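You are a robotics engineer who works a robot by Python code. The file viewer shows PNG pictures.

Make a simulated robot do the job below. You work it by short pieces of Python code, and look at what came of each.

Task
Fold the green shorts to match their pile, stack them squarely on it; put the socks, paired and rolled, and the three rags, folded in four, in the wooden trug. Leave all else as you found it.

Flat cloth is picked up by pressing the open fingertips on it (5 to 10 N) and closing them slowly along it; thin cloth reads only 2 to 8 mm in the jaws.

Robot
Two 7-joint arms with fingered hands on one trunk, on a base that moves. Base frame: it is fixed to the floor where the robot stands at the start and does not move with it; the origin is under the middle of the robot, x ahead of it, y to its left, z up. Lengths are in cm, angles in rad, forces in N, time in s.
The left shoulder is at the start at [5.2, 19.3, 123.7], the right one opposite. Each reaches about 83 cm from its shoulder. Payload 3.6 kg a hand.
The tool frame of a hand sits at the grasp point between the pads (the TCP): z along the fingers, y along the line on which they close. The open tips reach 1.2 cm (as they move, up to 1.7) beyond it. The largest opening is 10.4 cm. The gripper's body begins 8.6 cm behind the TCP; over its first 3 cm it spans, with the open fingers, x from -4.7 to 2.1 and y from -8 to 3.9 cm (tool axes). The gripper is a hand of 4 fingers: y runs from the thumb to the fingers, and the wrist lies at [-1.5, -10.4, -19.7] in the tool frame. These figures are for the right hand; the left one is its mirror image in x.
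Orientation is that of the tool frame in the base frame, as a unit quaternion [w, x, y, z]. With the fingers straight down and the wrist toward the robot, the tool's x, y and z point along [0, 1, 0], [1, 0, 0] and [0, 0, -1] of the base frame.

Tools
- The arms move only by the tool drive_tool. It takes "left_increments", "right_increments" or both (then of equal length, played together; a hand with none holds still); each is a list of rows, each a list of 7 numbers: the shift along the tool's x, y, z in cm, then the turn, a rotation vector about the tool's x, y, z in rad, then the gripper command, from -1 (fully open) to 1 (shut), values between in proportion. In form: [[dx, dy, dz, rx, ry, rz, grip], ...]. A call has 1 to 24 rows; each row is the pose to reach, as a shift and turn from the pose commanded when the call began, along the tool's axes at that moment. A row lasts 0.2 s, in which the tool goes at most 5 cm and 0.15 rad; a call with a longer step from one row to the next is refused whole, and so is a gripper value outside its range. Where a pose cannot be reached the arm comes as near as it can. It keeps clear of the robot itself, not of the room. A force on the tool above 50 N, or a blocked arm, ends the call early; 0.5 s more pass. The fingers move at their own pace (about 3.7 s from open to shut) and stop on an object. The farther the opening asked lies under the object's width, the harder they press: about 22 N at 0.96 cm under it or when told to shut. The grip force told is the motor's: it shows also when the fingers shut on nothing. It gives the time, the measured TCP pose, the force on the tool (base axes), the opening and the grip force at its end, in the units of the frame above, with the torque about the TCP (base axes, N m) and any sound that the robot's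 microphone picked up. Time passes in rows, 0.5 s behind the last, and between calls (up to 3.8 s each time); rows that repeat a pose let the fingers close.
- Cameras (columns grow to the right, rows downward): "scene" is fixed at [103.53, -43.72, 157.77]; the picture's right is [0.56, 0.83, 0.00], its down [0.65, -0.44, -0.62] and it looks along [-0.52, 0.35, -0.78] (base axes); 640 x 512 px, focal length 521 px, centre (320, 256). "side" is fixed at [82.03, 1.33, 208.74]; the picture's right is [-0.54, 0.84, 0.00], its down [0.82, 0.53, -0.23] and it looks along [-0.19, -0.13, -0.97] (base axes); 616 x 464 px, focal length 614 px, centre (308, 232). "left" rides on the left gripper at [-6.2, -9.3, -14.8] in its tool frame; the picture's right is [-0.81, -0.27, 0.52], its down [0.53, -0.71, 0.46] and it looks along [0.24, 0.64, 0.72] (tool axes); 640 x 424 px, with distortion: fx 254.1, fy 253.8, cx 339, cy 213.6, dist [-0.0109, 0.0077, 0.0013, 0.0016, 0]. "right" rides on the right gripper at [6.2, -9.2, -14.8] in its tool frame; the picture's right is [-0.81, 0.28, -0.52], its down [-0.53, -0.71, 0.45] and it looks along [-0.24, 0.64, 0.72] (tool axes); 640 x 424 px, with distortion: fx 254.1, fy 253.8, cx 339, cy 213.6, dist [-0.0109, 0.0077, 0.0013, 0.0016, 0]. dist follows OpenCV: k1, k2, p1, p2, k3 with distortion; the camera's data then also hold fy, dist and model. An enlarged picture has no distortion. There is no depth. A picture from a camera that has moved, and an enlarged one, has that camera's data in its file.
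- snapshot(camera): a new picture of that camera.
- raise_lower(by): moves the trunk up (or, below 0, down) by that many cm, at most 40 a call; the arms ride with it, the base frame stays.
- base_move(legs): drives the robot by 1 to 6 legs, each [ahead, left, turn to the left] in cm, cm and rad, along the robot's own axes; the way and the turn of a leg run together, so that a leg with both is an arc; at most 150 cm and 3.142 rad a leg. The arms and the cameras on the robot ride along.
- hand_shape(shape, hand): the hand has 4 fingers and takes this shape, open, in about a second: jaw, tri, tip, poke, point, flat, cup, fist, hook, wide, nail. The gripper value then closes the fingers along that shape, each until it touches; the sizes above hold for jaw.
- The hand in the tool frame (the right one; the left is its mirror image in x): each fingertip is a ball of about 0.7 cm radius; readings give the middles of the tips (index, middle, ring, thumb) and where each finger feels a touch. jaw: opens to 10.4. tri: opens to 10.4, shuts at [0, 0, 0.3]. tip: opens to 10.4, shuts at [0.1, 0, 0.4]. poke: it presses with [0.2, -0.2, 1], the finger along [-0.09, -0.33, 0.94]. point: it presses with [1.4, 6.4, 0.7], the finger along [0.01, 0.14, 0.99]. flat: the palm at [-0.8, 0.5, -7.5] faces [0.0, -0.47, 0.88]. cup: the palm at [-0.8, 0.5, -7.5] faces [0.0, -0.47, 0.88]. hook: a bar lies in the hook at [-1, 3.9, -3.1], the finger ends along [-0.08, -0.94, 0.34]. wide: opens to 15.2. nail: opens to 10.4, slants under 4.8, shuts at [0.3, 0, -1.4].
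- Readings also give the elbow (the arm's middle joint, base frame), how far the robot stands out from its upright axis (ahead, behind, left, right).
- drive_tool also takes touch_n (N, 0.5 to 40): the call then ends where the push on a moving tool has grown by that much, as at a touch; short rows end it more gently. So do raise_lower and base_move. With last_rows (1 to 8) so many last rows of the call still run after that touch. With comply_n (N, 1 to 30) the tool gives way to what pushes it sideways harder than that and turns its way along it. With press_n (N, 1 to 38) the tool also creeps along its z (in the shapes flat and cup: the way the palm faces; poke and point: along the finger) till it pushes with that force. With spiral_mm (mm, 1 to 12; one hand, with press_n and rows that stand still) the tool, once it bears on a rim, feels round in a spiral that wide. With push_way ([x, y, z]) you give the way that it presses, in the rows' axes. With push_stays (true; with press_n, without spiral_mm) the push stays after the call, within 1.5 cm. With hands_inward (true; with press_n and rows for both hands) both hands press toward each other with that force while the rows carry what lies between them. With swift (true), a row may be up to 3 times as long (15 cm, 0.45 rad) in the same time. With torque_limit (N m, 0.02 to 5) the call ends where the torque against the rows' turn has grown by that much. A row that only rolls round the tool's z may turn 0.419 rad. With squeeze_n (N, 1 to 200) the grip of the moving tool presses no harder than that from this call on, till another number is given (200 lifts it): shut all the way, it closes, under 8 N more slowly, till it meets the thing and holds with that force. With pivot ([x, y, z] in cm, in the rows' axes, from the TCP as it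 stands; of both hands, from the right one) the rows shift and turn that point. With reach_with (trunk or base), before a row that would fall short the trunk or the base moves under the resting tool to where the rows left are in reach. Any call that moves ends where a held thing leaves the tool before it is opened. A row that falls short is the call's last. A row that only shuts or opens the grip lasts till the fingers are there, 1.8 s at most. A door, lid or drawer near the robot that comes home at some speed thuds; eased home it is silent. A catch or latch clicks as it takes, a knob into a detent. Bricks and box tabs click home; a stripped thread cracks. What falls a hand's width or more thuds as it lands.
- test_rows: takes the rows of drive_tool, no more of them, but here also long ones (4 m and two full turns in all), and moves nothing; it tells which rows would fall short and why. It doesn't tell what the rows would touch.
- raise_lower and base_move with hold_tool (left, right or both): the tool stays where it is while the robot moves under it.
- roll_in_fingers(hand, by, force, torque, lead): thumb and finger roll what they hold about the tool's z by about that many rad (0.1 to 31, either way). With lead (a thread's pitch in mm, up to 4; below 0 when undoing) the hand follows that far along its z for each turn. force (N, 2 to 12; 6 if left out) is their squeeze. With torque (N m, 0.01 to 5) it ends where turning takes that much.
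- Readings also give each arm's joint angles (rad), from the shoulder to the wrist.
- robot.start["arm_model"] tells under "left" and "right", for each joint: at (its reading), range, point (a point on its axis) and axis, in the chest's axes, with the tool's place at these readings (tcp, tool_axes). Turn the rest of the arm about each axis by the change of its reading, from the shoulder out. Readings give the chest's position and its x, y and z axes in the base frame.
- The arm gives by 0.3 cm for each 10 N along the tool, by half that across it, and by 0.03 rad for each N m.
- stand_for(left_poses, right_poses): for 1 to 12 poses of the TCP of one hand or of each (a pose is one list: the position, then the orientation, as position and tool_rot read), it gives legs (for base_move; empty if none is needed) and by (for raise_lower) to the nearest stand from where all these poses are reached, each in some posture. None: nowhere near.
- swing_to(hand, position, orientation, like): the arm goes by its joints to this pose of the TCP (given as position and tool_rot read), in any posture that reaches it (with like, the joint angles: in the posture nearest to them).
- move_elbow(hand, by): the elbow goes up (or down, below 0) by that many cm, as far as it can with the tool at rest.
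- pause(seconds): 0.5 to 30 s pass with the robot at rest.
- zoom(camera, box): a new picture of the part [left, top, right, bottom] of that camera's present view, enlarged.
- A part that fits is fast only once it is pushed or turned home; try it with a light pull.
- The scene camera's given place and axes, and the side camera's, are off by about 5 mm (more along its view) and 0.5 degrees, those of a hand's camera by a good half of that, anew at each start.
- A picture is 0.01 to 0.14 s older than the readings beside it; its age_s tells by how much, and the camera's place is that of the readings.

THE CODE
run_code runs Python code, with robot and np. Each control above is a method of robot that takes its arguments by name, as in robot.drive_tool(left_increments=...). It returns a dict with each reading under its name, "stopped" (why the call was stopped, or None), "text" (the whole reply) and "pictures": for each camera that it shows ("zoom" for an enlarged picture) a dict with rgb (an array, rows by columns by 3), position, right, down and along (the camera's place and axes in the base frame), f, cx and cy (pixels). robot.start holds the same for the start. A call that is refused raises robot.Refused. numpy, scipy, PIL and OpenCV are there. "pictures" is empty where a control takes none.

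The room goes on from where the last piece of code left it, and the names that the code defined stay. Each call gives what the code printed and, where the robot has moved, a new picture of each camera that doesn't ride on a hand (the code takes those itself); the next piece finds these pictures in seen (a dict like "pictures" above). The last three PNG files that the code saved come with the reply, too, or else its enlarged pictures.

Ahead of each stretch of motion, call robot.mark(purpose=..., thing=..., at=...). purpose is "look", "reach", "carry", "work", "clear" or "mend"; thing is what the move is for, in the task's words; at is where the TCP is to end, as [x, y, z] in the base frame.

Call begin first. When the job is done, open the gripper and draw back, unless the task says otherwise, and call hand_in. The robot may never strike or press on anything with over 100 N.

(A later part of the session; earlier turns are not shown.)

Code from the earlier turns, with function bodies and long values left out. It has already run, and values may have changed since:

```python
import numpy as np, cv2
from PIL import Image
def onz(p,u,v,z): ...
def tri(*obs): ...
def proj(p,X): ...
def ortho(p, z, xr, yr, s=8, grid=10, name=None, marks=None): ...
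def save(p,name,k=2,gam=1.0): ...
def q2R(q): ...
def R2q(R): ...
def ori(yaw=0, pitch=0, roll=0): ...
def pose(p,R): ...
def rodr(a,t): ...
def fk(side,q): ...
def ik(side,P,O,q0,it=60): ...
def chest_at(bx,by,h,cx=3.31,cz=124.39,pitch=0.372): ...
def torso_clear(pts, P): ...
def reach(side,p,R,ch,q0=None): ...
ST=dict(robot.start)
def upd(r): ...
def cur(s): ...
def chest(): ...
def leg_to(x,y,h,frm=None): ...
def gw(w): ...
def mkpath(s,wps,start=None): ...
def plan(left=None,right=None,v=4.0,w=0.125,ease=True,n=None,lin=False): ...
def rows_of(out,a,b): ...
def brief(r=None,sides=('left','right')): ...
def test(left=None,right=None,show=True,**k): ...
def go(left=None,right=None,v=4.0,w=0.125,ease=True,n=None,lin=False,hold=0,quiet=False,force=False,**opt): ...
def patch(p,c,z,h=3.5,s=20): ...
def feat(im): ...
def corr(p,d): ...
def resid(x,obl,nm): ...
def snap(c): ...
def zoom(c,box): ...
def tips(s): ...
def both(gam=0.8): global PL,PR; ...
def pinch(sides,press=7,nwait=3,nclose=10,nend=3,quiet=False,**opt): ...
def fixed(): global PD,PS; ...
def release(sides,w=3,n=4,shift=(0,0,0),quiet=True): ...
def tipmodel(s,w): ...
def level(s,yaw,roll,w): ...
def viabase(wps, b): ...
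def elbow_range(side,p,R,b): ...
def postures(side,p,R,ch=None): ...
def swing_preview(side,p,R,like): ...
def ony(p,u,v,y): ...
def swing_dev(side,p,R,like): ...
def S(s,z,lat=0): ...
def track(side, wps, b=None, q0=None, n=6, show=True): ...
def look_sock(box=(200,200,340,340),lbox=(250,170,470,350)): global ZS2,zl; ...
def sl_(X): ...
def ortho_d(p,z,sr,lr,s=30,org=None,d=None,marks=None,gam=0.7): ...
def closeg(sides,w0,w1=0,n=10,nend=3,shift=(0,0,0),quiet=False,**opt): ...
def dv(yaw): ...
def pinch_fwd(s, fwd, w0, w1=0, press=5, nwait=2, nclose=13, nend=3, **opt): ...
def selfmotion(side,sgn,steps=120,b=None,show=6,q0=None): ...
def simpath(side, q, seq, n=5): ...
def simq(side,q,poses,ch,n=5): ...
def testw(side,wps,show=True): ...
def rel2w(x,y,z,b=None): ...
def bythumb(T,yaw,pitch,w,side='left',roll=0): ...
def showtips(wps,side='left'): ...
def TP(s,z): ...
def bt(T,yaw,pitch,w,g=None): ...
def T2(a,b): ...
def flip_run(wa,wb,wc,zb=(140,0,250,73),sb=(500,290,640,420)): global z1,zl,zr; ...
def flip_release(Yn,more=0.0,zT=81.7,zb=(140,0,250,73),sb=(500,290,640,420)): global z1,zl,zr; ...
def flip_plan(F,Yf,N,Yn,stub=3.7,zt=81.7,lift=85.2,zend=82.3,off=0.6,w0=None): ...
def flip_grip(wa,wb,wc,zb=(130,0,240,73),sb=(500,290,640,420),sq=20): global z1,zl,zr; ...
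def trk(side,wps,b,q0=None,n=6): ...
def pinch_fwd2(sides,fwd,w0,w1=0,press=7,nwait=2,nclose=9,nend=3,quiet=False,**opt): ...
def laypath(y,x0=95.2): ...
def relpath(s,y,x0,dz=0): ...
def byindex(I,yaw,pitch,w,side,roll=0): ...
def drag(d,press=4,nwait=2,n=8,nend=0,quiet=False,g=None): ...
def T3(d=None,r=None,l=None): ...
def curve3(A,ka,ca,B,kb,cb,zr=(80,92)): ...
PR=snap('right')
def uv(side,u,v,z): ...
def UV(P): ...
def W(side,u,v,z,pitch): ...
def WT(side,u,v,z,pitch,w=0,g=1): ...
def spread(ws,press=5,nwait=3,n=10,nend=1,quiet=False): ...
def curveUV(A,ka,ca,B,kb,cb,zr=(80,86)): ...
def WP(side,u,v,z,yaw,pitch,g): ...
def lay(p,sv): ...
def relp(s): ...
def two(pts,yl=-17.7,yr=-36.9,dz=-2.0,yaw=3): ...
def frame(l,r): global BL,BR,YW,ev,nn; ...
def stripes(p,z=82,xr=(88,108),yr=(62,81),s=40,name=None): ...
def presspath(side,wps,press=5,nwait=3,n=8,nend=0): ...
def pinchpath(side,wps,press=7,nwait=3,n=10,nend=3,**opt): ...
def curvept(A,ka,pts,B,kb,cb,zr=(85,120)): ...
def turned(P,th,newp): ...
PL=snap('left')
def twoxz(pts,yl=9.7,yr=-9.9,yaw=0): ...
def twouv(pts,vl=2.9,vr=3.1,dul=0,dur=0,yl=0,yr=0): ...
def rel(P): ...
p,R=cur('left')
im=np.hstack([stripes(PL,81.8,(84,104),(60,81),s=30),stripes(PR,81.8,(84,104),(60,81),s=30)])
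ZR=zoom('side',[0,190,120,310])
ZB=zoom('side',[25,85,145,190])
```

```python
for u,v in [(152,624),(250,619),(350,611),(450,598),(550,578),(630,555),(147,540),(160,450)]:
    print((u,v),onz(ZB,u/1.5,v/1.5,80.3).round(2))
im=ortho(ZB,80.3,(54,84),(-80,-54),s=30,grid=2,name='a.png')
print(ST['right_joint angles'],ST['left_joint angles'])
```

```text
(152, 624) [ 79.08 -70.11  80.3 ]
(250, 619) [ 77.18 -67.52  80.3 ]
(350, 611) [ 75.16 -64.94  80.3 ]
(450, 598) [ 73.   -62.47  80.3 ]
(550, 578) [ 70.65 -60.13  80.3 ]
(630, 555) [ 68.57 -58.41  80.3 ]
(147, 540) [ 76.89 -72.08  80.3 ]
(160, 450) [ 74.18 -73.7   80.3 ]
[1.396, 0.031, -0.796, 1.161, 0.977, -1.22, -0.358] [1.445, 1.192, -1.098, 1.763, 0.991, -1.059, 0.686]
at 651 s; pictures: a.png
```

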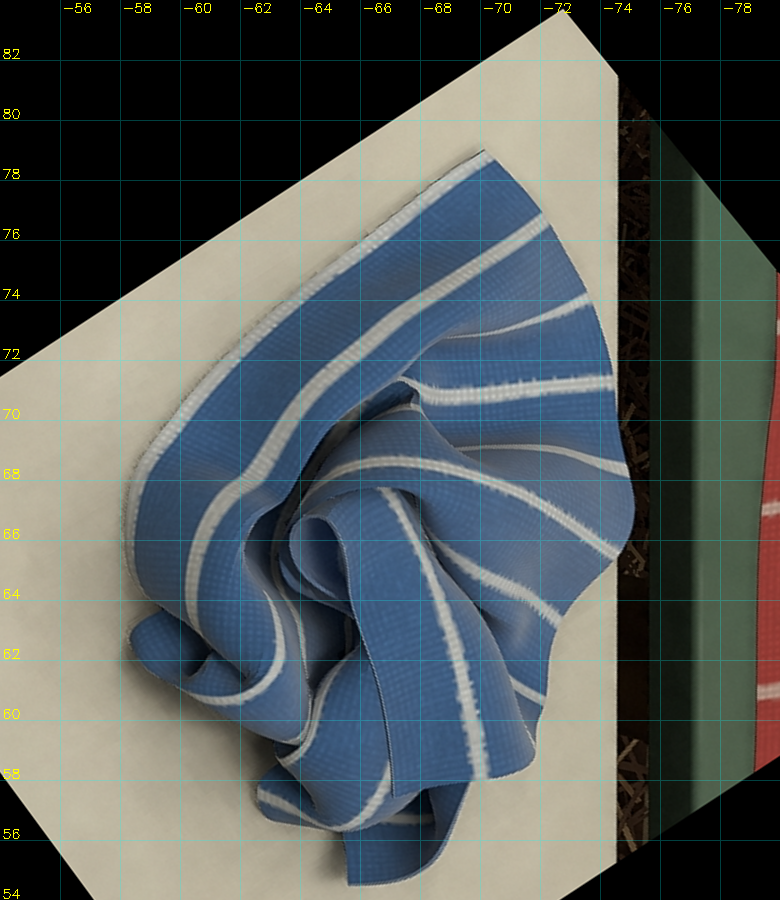

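```python
b1=np.array([79.08,-70.11,80]); eh=np.array([-0.59,0.807,0]); nh=np.array([0.807,0.59,0])
E=b1+eh*2.9
w0=2.7
Rg=ori(36,0.5)
tm=tipmodel('right',w0)
# fingers 0.7 outside
Pg=E+nh*(0.7-tm[0][1])+[0,0,1.45]
print(Pg, (Pg+Rg.apply(tm)).round(2))
for b in [(33,-20,-0.15),(33,-27,-0.15),(33,-35,-0.15),(30,-30,-0.15),(33,-42,-0.15),(30,-25,-0.3)]:
    o,q=trk('right',[(Pg+[3,8,12],ori(42,3)),(Pg,Rg),(Pg+[0,3,14],ori(30,12)),(np.array([87,b[1]-17.2,118]),ori(15,32))],b)
    print(b,o,q.round(2))
track('right',[(Pg+[3,8,12],ori(42,3)),(Pg,Rg),(Pg+[0,3,14],ori(30,12)),(np.array([87,-30-17.2,118]),ori(15,32))],(33,-30,-0.15))
```

```text
[ 76.2392 -68.5957  81.45  ] [[ 77.57 -66.85  81.07]
 [ 78.6  -68.27  81.07]
 [ 79.57 -69.52  81.43]
 [ 74.54 -69.83  81.17]]
(33, -20, -0.15) [(np.float64(0.0), np.float64(0.63)), (np.float64(0.0), np.float64(0.78)), (np.float64(0.0), np.float64(0.9)), (np.float64(0.0), np.float64(0.37))] [ 1.28  0.61 -0.52  2.13  0.66 -1.32  0.52]
(33, -27, -0.15) [(np.float64(0.0), np.float64(0.6)), (np.float64(0.0), np.float64(0.83)), (np.float64(0.0), np.float64(0.7)), (np.float64(0.0), np.float64(0.36))] [ 1.27  0.59 -0.49  2.13  0.65 -1.34  0.49]
(33, -35, -0.15) [(np.float64(0.0), np.float64(0.58)), (np.float64(0.0), np.float64(0.69)), (np.float64(0.0), np.float64(0.49)), (np.float64(0.0), np.float64(0.34))] [ 1.25  0.56 -0.46  2.13  0.64 -1.36  0.46]
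(30, -30, -0.15) [(np.float64(0.0), np.float64(0.58)), (np.float64(0.0), np.float64(0.81)), (np.float64(0.0), np.float64(0.71)), (np.float64(0.0), np.float64(0.48))] [ 1.29  0.52 -0.49  2.01  0.63 -1.31  0.41]
(33, -42, -0.15) [(np.float64(0.0), np.float64(0.55)), (np.float64(0.0), np.float64(0.59)), (np.float64(0.0), np.float64(0.36)), (np.float64(0.0), np.float64(0.31))] [ 1.24  0.53 -0.44  2.13  0.63 -1.38  0.44]
(30, -25, -0.3) [(np.float64(0.0), np.float64(0.55)), (np.float64(0.0), np.float64(0.73)), (np.float64(0.0), np.float64(0.87)), (np.float64(0.0), np.float64(0.61))] [ 1.36  0.33 -0.58  1.88  0.61 -1.27  0.35]
[ 79. -61.  93.] err 0.0 [ 0.87  0.87 -0.41  1.76  1.31 -1.21 -0.48] elb [ 44. -75. 107.] marg 0.76
[ 76. -69.  81.] err 0.0 [ 0.65  0.89 -0.37  1.49  1.35 -0.99 -0.75] elb [ 40. -74. 105.] marg 1.02
[ 76. -66.  95.] err 0.0 [ 0.51  1.08 -0.14  1.9   1.4  -0.93 -0.39] elb [ 36. -78. 109.] marg 0.61
[ 87. -47. 118.] err 0.0 [ 1.26  0.57 -0.48  2.13  0.64 -1.35  0.48] elb [ 55. -69. 109.] marg 0.38
at 651 s; pictures: none, as the robot has not moved
```

```python
for b in [(32.8,-13.5,-0.149),(32.8,-16,-0.149)]:
    print(b)
    track('right',[(Pg+[3,8,12],ori(42,3)),(Pg,Rg),(Pg+[0,3,14],ori(30,12)),(np.array([87,b[1]-17.2,118]),ori(15,32))],b)
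    track('left',[(np.array([84,b[1]+5.8,99]),ori(-4,6,-50))],b)
print(leg_to(32.8,-14,-0.149))
print({k:v for k,v in ST.items() if 'stand' in k or 'out' in k})
```

```text
(32.8, -13.5, -0.149)
[ 79. -61.  93.] err 0.0 [ 0.99  0.94 -0.32  1.22  1.54 -1.34 -1.01] elb [ 45. -60. 110.] marg 0.67
[ 76. -69.  81.] err 0.0 [ 1.04  0.83 -0.33  0.64  1.52 -1.24 -1.44] elb [ 47. -58. 108.] marg 0.61
[ 76. -66.  95.] err 0.0 [ 0.71  1.07 -0.08  1.29  1.72 -1.17 -0.99] elb [ 39. -61. 110.] marg 0.84
[ 87. -31. 118.] err 0.0 [ 1.3   0.63 -0.54  2.13  0.66 -1.31  0.53] elb [ 55. -54. 110.] marg 0.39
[84. -8. 99.] err 0.0 [ 1.03  1.18 -0.99  2.06  0.86 -0.38  1.36] elb [ 55.  31. 113.] marg 0.46
(32.8, -16, -0.149)
[ 79. -61.  93.] err 0.0 [ 0.94  0.95 -0.32  1.33  1.53 -1.31 -0.93] elb [ 44. -62. 109.] marg 0.7
[ 76. -69.  81.] err 0.0 [ 0.92  0.85 -0.31  0.86  1.53 -1.19 -1.3 ] elb [ 45. -60. 107.] marg 0.82
[ 76. -66.  95.] err 0.0 [ 0.64  1.08 -0.06  1.41  1.71 -1.12 -0.9 ] elb [ 38. -64. 110.] marg 0.89
[ 87. -33. 118.] err 0.0 [ 1.29  0.62 -0.53  2.13  0.66 -1.31  0.52] elb [ 55. -56. 110.] marg 0.39
[ 84. -10.  99.] err 0.0 [ 1.03  1.18 -0.99  2.06  0.86 -0.38  1.36] elb [ 55.  28. 113.] marg 0.46
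[6.906864298738816, -53.71037115804106, 0.0010000000000000009]
{'stands out': [65.0, 26.0, 54.0, 26.0], 'right hand out of reach, approached as far as the arm can': 'row 2 (row 2: joint 4 at its end (1 is at the shoulder); short by 2.5 cm and 0.105 rad)', "right joints allow a turn about the tool's z of": [1.92, -0.698], "left joints allow a turn about the tool's z of": [1.92, -2.618], 'left hand out of reach, approached as far as the arm can': 'row 1'}
at 651 s; pictures: none, as the robot has not moved
```

```python
robot.mark(purpose='reach',thing='blue rag',at=Pg.round(1).tolist())
r=upd(robot.base_move(legs=[leg_to(32.8,-16,-0.149)])); brief(r)
BY=ST['robot x, y, heading'][1]
pl,_=cur('left'); pr,_=cur('right')
go(left=[(np.array([88,6,100.]),ori(-5,4,-20),gw(2.8)),(np.array([85,0,99.5]),ori(-4,6,-42),gw(2.8)),(np.array([84,-2,99.]),ori(-4,6,-50),gw(2.8))],
   right=[(np.array([85,-43,97.5]),ori(46,3),gw(w0)),(Pg+[1.5,6,11],ori(38,1),gw(w0)),(Pg+[0,0,5.5],Rg,gw(w0))],v=4.5)
PR=snap('right'); save(PR,'a.png',2,0.8)
im=ortho(PR,80.3,(68,86),(-78,-58),s=40,grid=2,name='b.png',marks=[b1,E,*(Pg+Rg.apply(tm))])
```

```text
>> stops so far: 1
left [93.   11.36 99.97] z [ 0.03 -0.   -1.  ] y [ 1.   -0.09  0.03] F [0.5, 0.4, -0.1] w 2.9 ff 0.1 elb [57.8, 29.7, 118.6]
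right [ 92.61 -12.4   98.59] z [ 0.05  0.07 -1.  ] y [0.58 0.81 0.09] F [0.3, -0.2, -0.3] w 3.37 ff 0.1 elb [62.7, -37.3, 109.7]
t 656.4 base [32.98, -14.46, -0.153] chest [36.04, -14.78, 124.69] pitch 0.365 [-46.7, 6.9]
>> left joints allow a turn about the tool's z of: [0.0, 0.0]
>> right joints allow a turn about the tool's z of: [3.316, -0.349]
>> stops so far: 1
left [84.03 -2.02 99.07] z [ 0.01 -0.77 -0.64] y [ 0.99 -0.07  0.1 ] F [-0.2, 0.2, 0.0] w 2.9 ff 0.1 elb [52.3, 32.5, 117.9]
right [ 76.19 -68.63  86.91] z [ 0.01  0.01 -1.  ] y [0.81 0.59 0.01] F [0.2, 0.1, 0.4] w 2.93 ff 0.2 elb [44.7, -59.9, 109.0]
t 660.0 base [32.98, -14.47, -0.153] chest [36.05, -14.84, 124.69] pitch 0.365 [-46.7, 6.9]
at 660 s; pictures: scene, side, a.png, b.png
```

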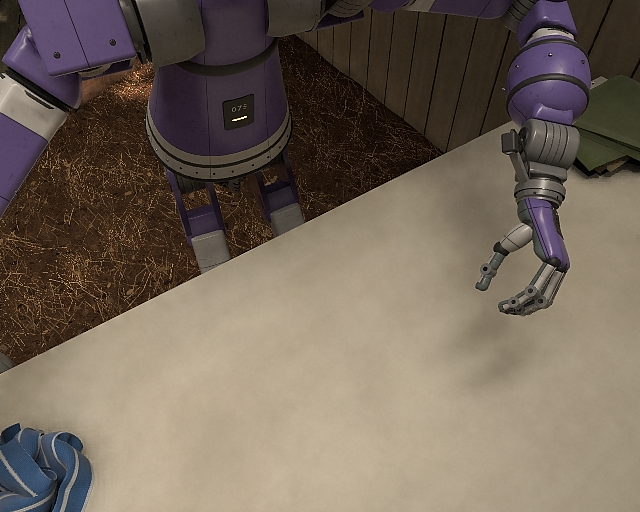

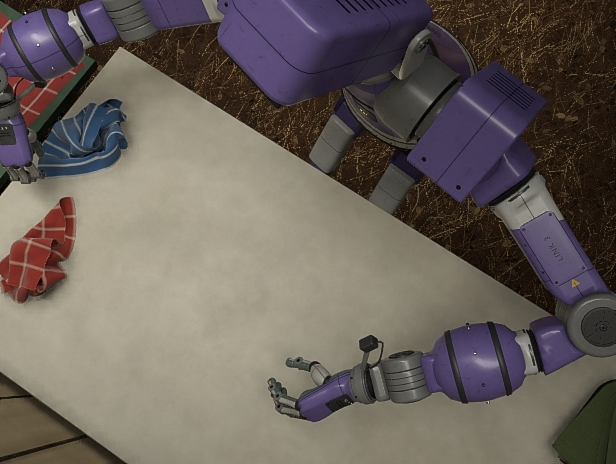

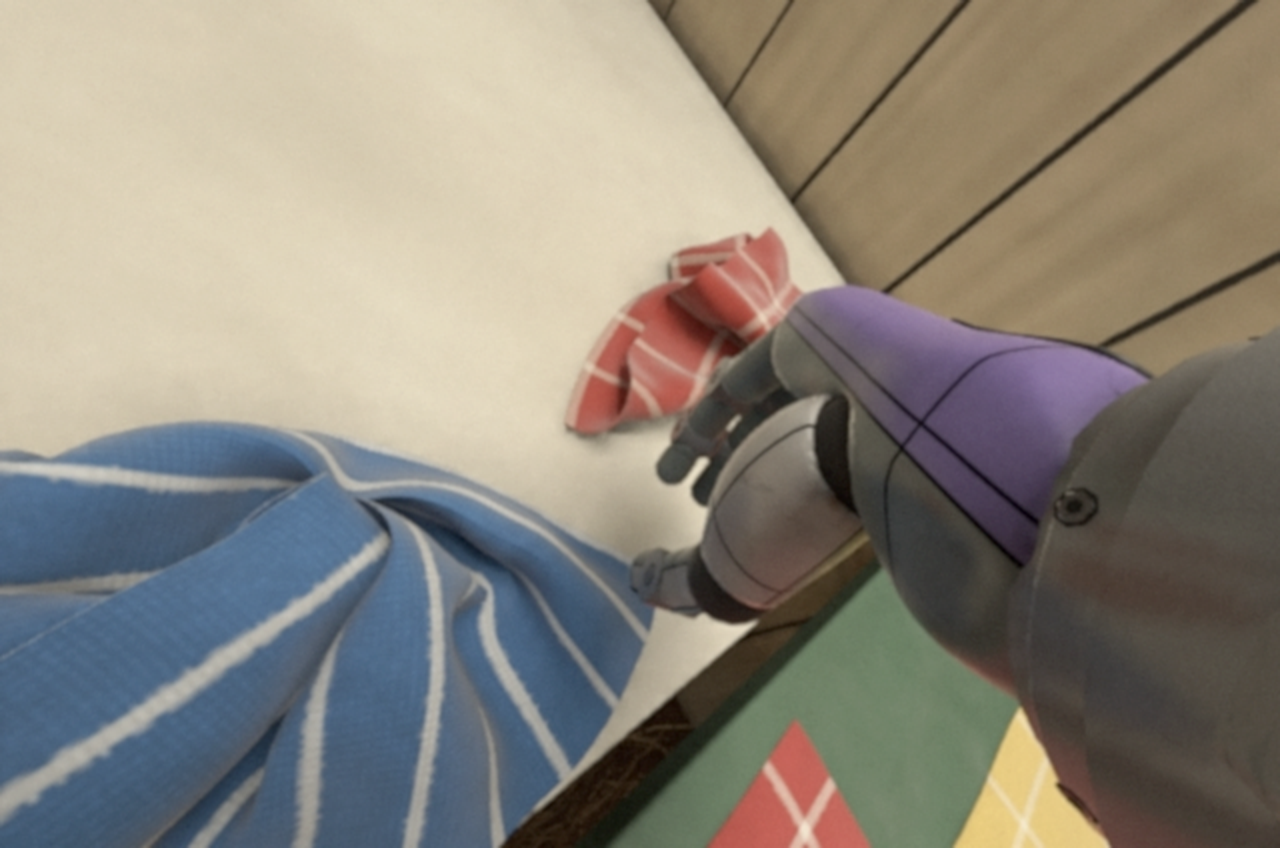

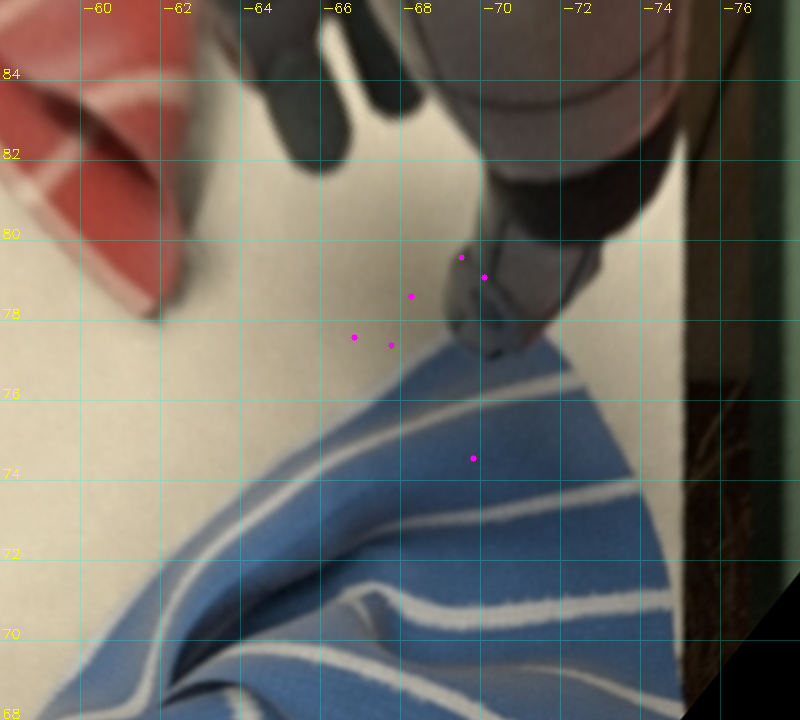

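```python
Pg2=Pg+[-0.3,-0.5,0.15]
robot.mark(purpose='reach',thing='blue rag',at=Pg2.round(1).tolist())
go(right=[(Pg2,Rg,gw(w0))],v=2.0,quiet=True)
pinch(['right'],press=8,squeeze_n=14)
print(tips('right'), {k:v for k,v in ST.items() if 'touch' in k and 'right' in k})
PR=snap('right'); save(PR,'a.png',2,0.8)
Z=zoom('right',[230,200,430,350]); save(Z,'b.png',1.5,0.8)
```

```text
>> left_mean force: [-0.4, 0.01, -0.49]
>> right_mean force: [0.73, 0.22, 6.87]
>> right_touch: [[0.89, 1.1, 1.12], -, -, -]
>> right joints allow a turn about the tool's z of: [2.967, 0.0]
>> stops so far: 1
right [ 76.16 -69.05  81.11] z [ 0.01  0.01 -1.  ] y [0.81 0.58 0.02] F [1.8, -0.4, 7.8] w 0.86 ff 14.2 elb [47.2, -58.1, 107.9]
t 665.3 base [32.98, -14.47, -0.153] chest [36.01, -14.78, 124.69] pitch 0.365 [-46.7, 6.9]
[[ 76.7  -67.92  80.85]
 [ 77.58 -69.39  80.78]
 [ 78.3  -70.84  81.14]
 [ 75.79 -69.15  81.09]] {'right_touch': [[0.89, 1.1, 1.12], None, None, None]}
at 665 s; pictures: scene, side, a.png, b.png
```

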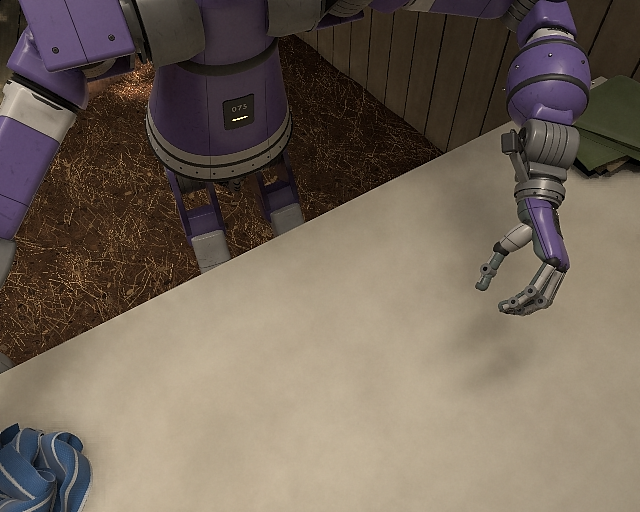

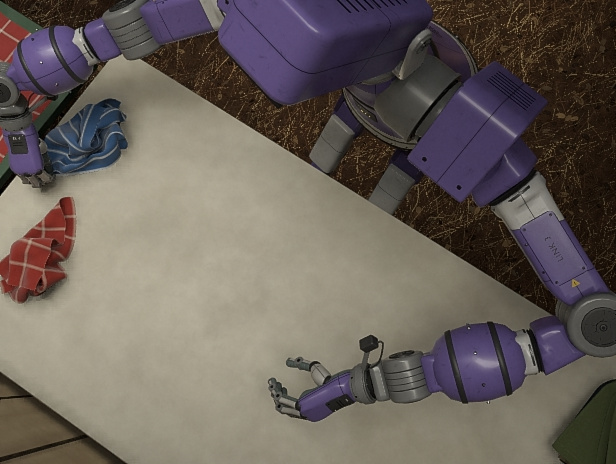

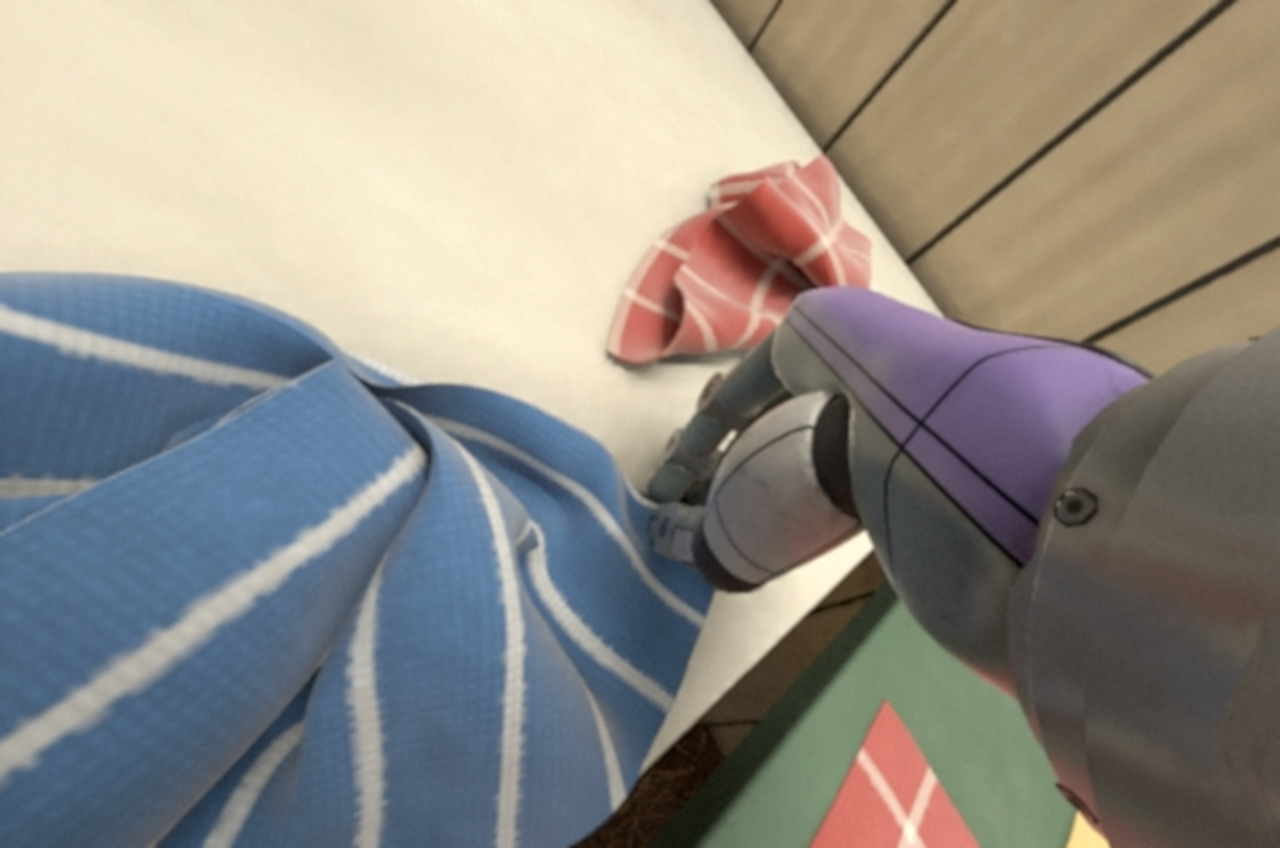

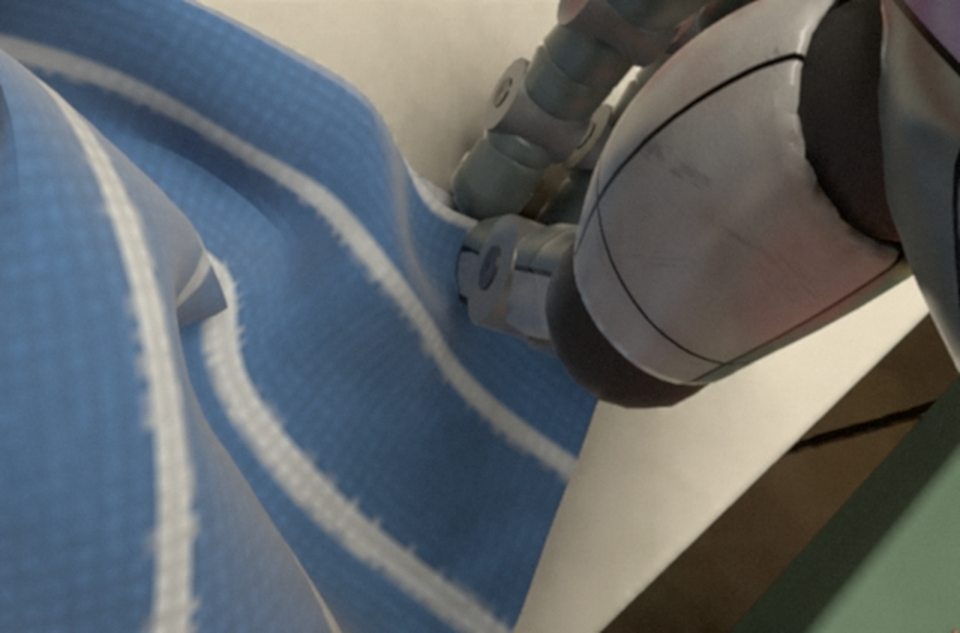

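```python
robot.mark(purpose='carry',thing='blue rag',at=[87,-31.7,118])
p,R=cur('right')
go(right=[(p+[-0.2,0,2],ori(36,2),1),(p+[-1.2,0.5,6],ori(35,7),1)],v=2.0)
print(tips('right'),ST['right_touch'])
PR=snap('right'); save(PR,'a.png',2,0.8)
Z=zoom('right',[230,200,430,350]); save(Z,'b.png',1.5,0.8)
Z2=zoom('side',[0,110,120,200]); save(Z2,'c.png',1.5,0.8)
```

```text
>> right joints allow a turn about the tool's z of: [3.491, -0.349]
>> stops so far: 1
right [ 74.81 -68.51  86.66] z [ 0.09  0.06 -0.99] y [0.81 0.57 0.11] F [0.2, -0.3, -0.4] w 0.58 ff 13.8 elb [41.9, -60.1, 107.8]
t 666.5 base [32.98, -14.47, -0.153] chest [36.04, -14.83, 124.69] pitch 0.365 [-46.7, 6.9]
[[ 75.23 -67.48  86.51]
 [ 75.92 -69.04  86.53]
 [ 76.85 -70.42  86.72]
 [ 74.87 -68.53  86.68]] [[0.89, 1.1, 1.12], None, None, None]
at 667 s; pictures: scene, side, a.png, b.png, c.png
```

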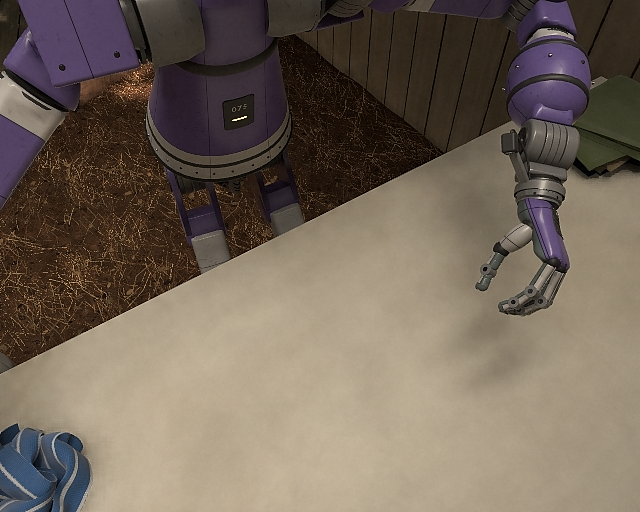

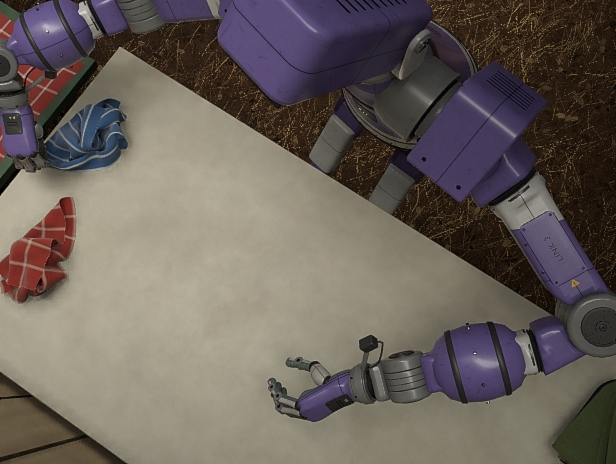

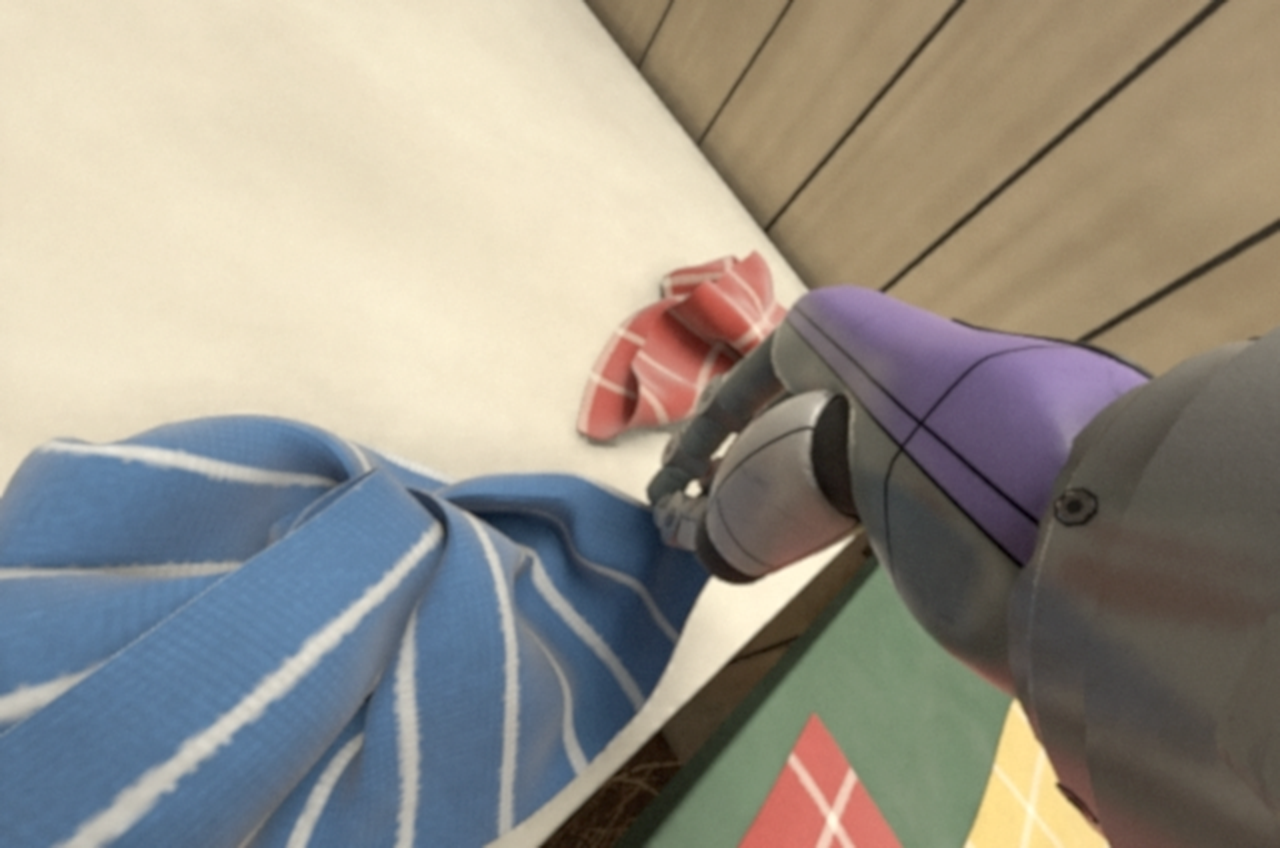

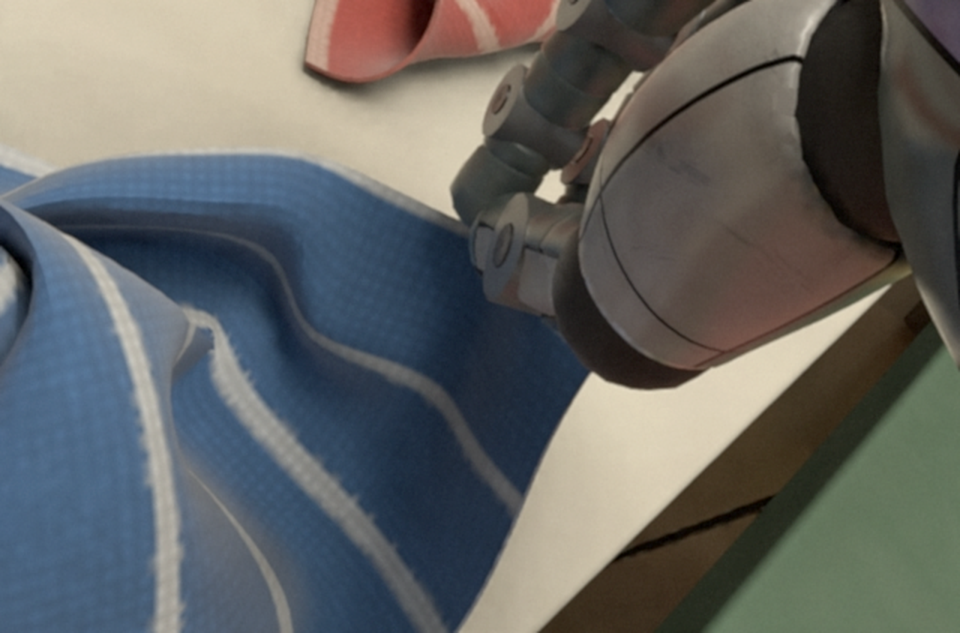

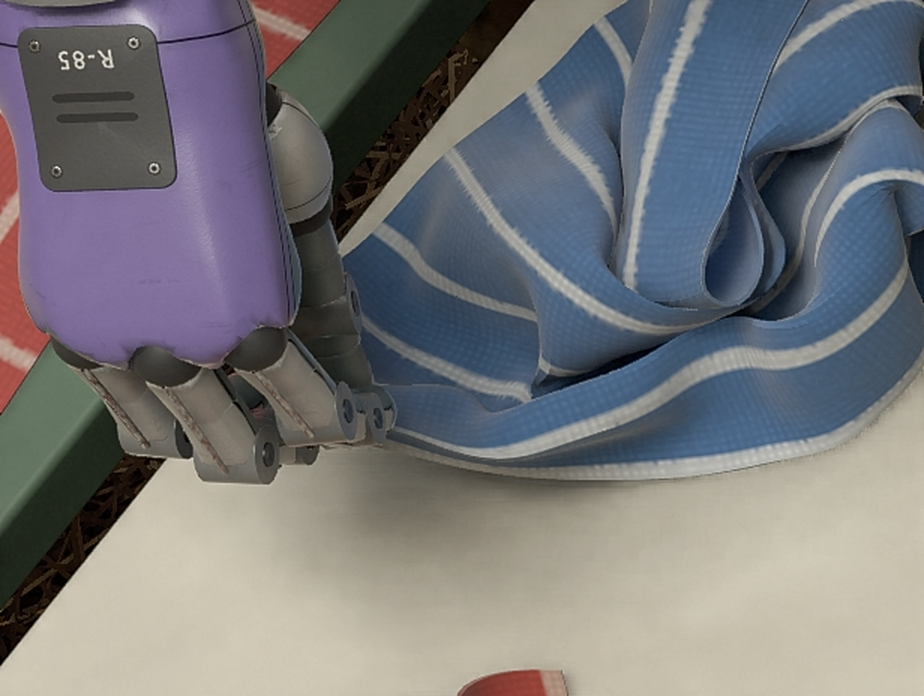

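```python
print(np.round(ST['right_fingertips'],2), np.round(ST['left_fingertips'],2))
a=ortho(Z2,80.3,(68,84),(-77,-59),s=36,grid=2,marks=[b1,E])
Zr=zoom('right',[200,200,420,400])
b=ortho(Zr,80.3,(68,84),(-77,-59),s=36,grid=2,marks=[b1,E])
im=np.hstack([a,b]); save(im,'a.png',1,0.7)
```

```text
[[ 0.6   0.91  0.25]
 [-1.07  0.59  0.2 ]
 [-2.73  0.57  0.02]
 [-0.05  0.04 -0.02]] [[-0.62  2.21  0.38]
 [ 1.05  2.08  0.39]
 [ 2.81  2.09 -0.06]
 [-0.05 -2.24  0.32]]
at 667 s; pictures: a.png
```

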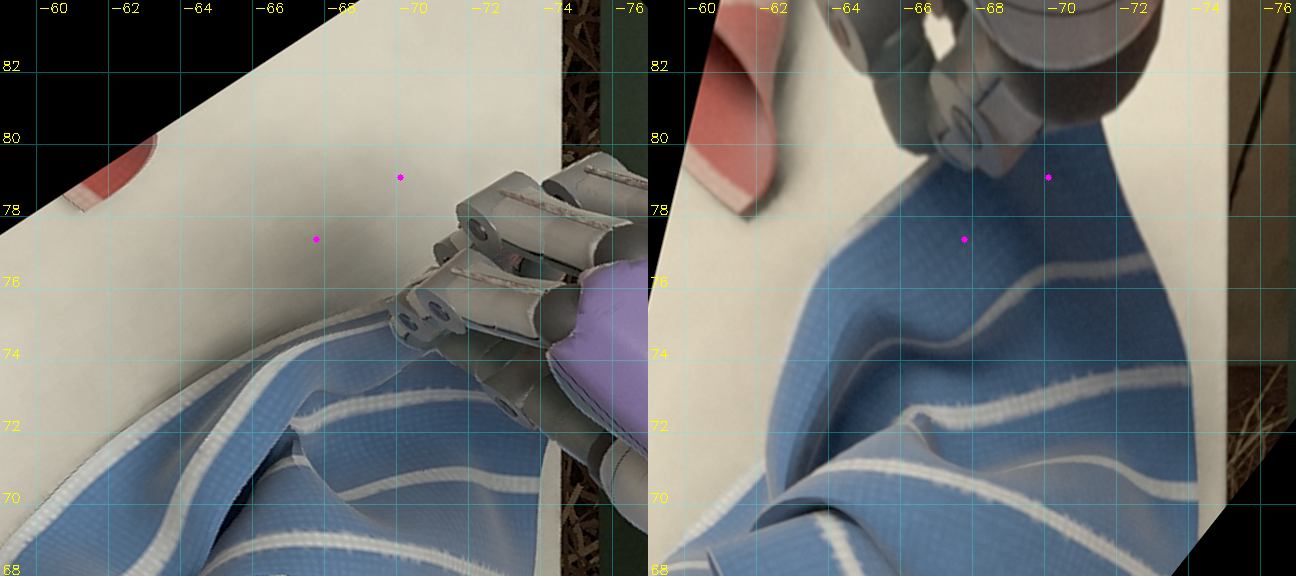

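```python
Z=zoom('right',[295,225,385,290]); save(Z,'a.png',1.5,0.5)
Z3=zoom('side',[10,145,70,190]); save(Z3,'b.png',1.5,0.7)
PLz=snap('left'); save(PLz,'c.png',2,0.8)
print(proj(PLz,cur('right')[0]))
```

```text
(np.float64(656.3902645265671), np.float64(301.9108630824817), np.float64(48.51237834531155))
at 667 s; pictures: a.png, b.png, c.png
```

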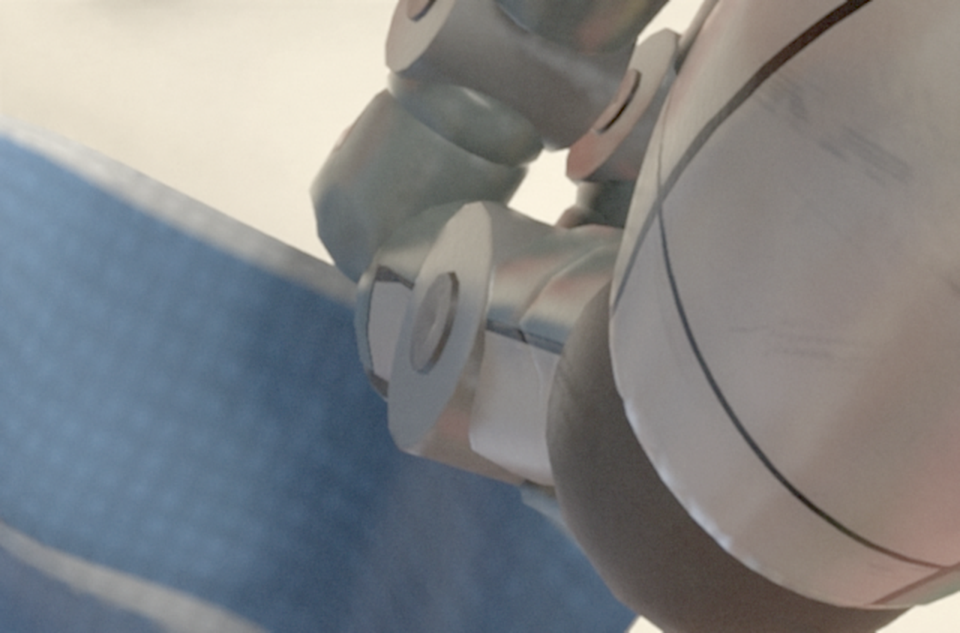

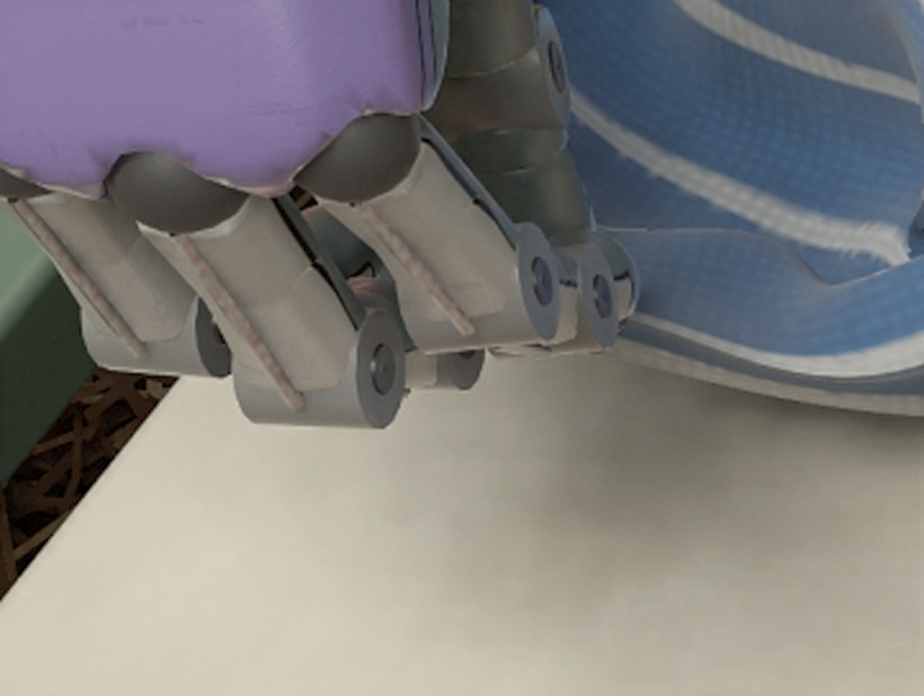

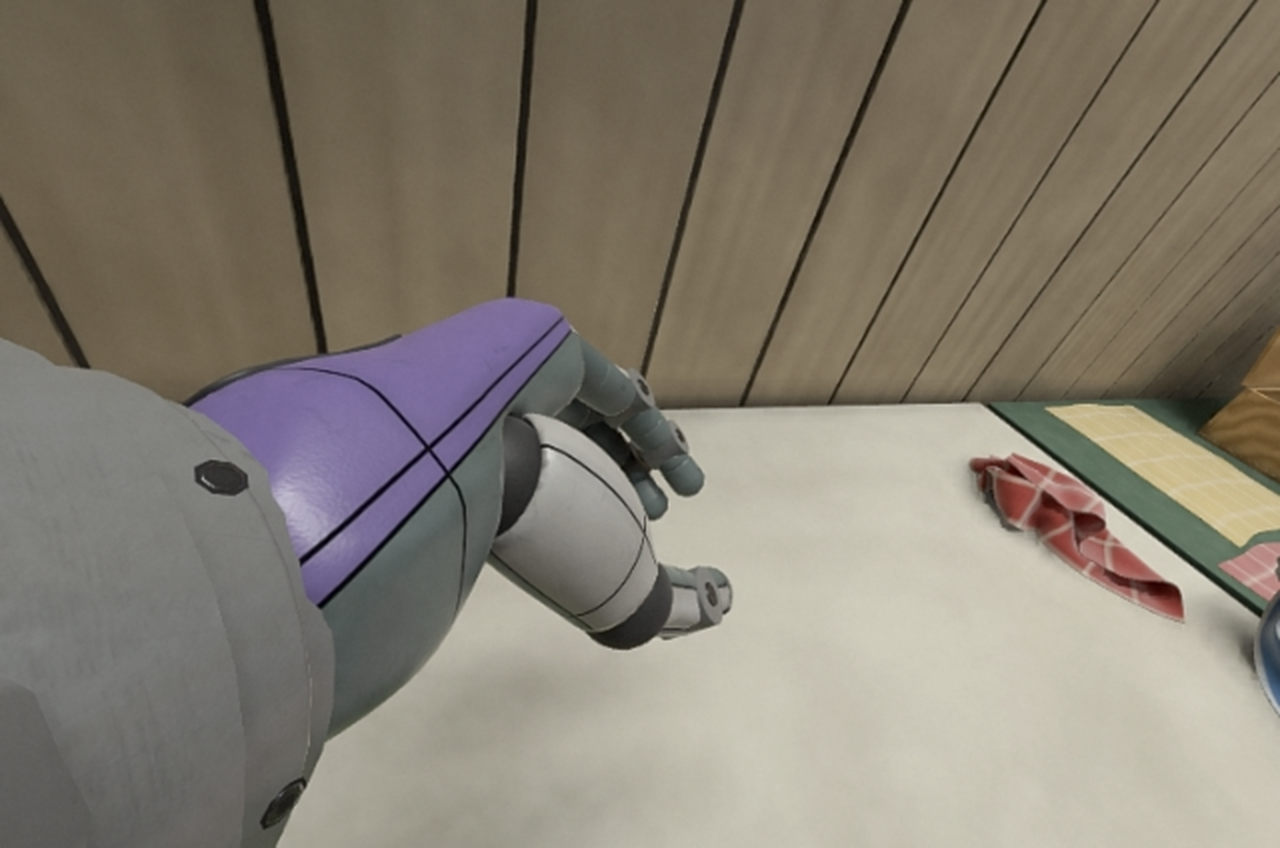

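```python
wp=[(np.array([73.5,-66,96.]),ori(35,15),1),(np.array([74,-59,108.]),ori(36,24),1),(np.array([79,-46,116.]),ori(40,30),1),(np.array([87,-31.7,118.]),ori(45,32),1)]
track('right',wp)
print(test(right=wp,v=3.0))
```

```text
[ 74. -66.  96.] err 0.0 [ 0.57  1.04  0.1   1.31  1.77 -1.27 -1.1 ] elb [ 37. -62. 109.] marg 0.74
[ 74. -59. 108.] err 0.0 [ 0.48  1.11  0.3   1.67  1.86 -1.22 -0.79] elb [ 35. -63. 111.] marg 0.79
[ 79. -46. 116.] err 0.0 [ 0.92  1.07 -0.09  1.9   1.74 -1.08 -0.42] elb [ 41. -63. 112.] marg 0.62
[ 87. -32. 118.] err 0.0 [ 1.32  0.7  -0.48  1.81  1.41 -1.08 -0.2 ] elb [ 54. -56. 112.] marg 0.7
N 21 | every row is in reach
True
at 667 s; pictures: scene, side
```

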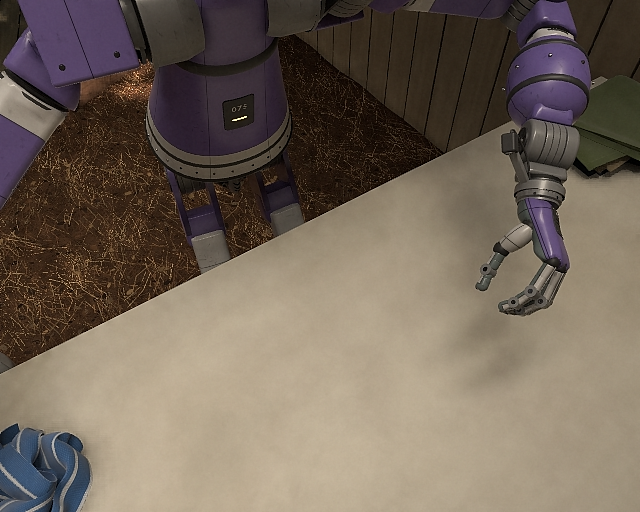

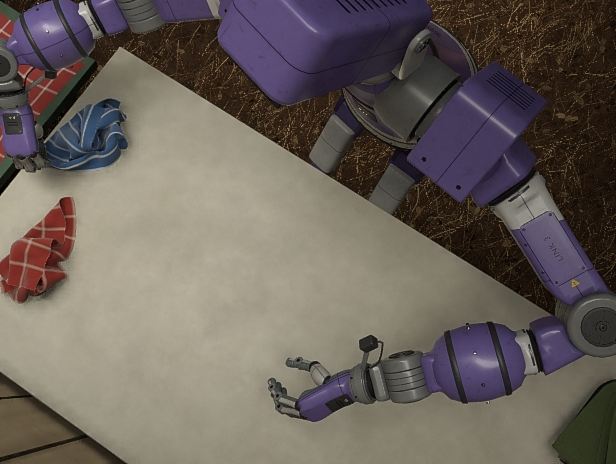

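```python
wp[-1]=(np.array([87,-29,118.]),ori(45,32),1)
robot.mark(purpose='carry',thing='blue rag',at=[87,-29,118])
go(right=wp,v=3.0)
both(); fixed()
```

```text
STOPPED: stopped in row 6 (right hand): the held thing left the tool; the commanded pose is now the measured one
>> right joints allow a turn about the tool's z of: [3.665, -2.094]
>> stops so far: 1
>> stopped in row 6 (right hand): the held thing left the tool; the commanded pose is now the measured one
right [ 73.45 -64.86  98.95] z [ 0.24  0.17 -0.95] y [0.78 0.55 0.3 ] F [0.2, -0.5, -0.1] w 0.0 ff 9.1 elb [35.9, -62.3, 110.1]
t 668.0 base [32.98, -14.47, -0.153] chest [36.07, -14.84, 124.62] pitch 0.367 [-46.6, 7.0]
at 668 s; pictures: scene, side, a.png, b.png
```

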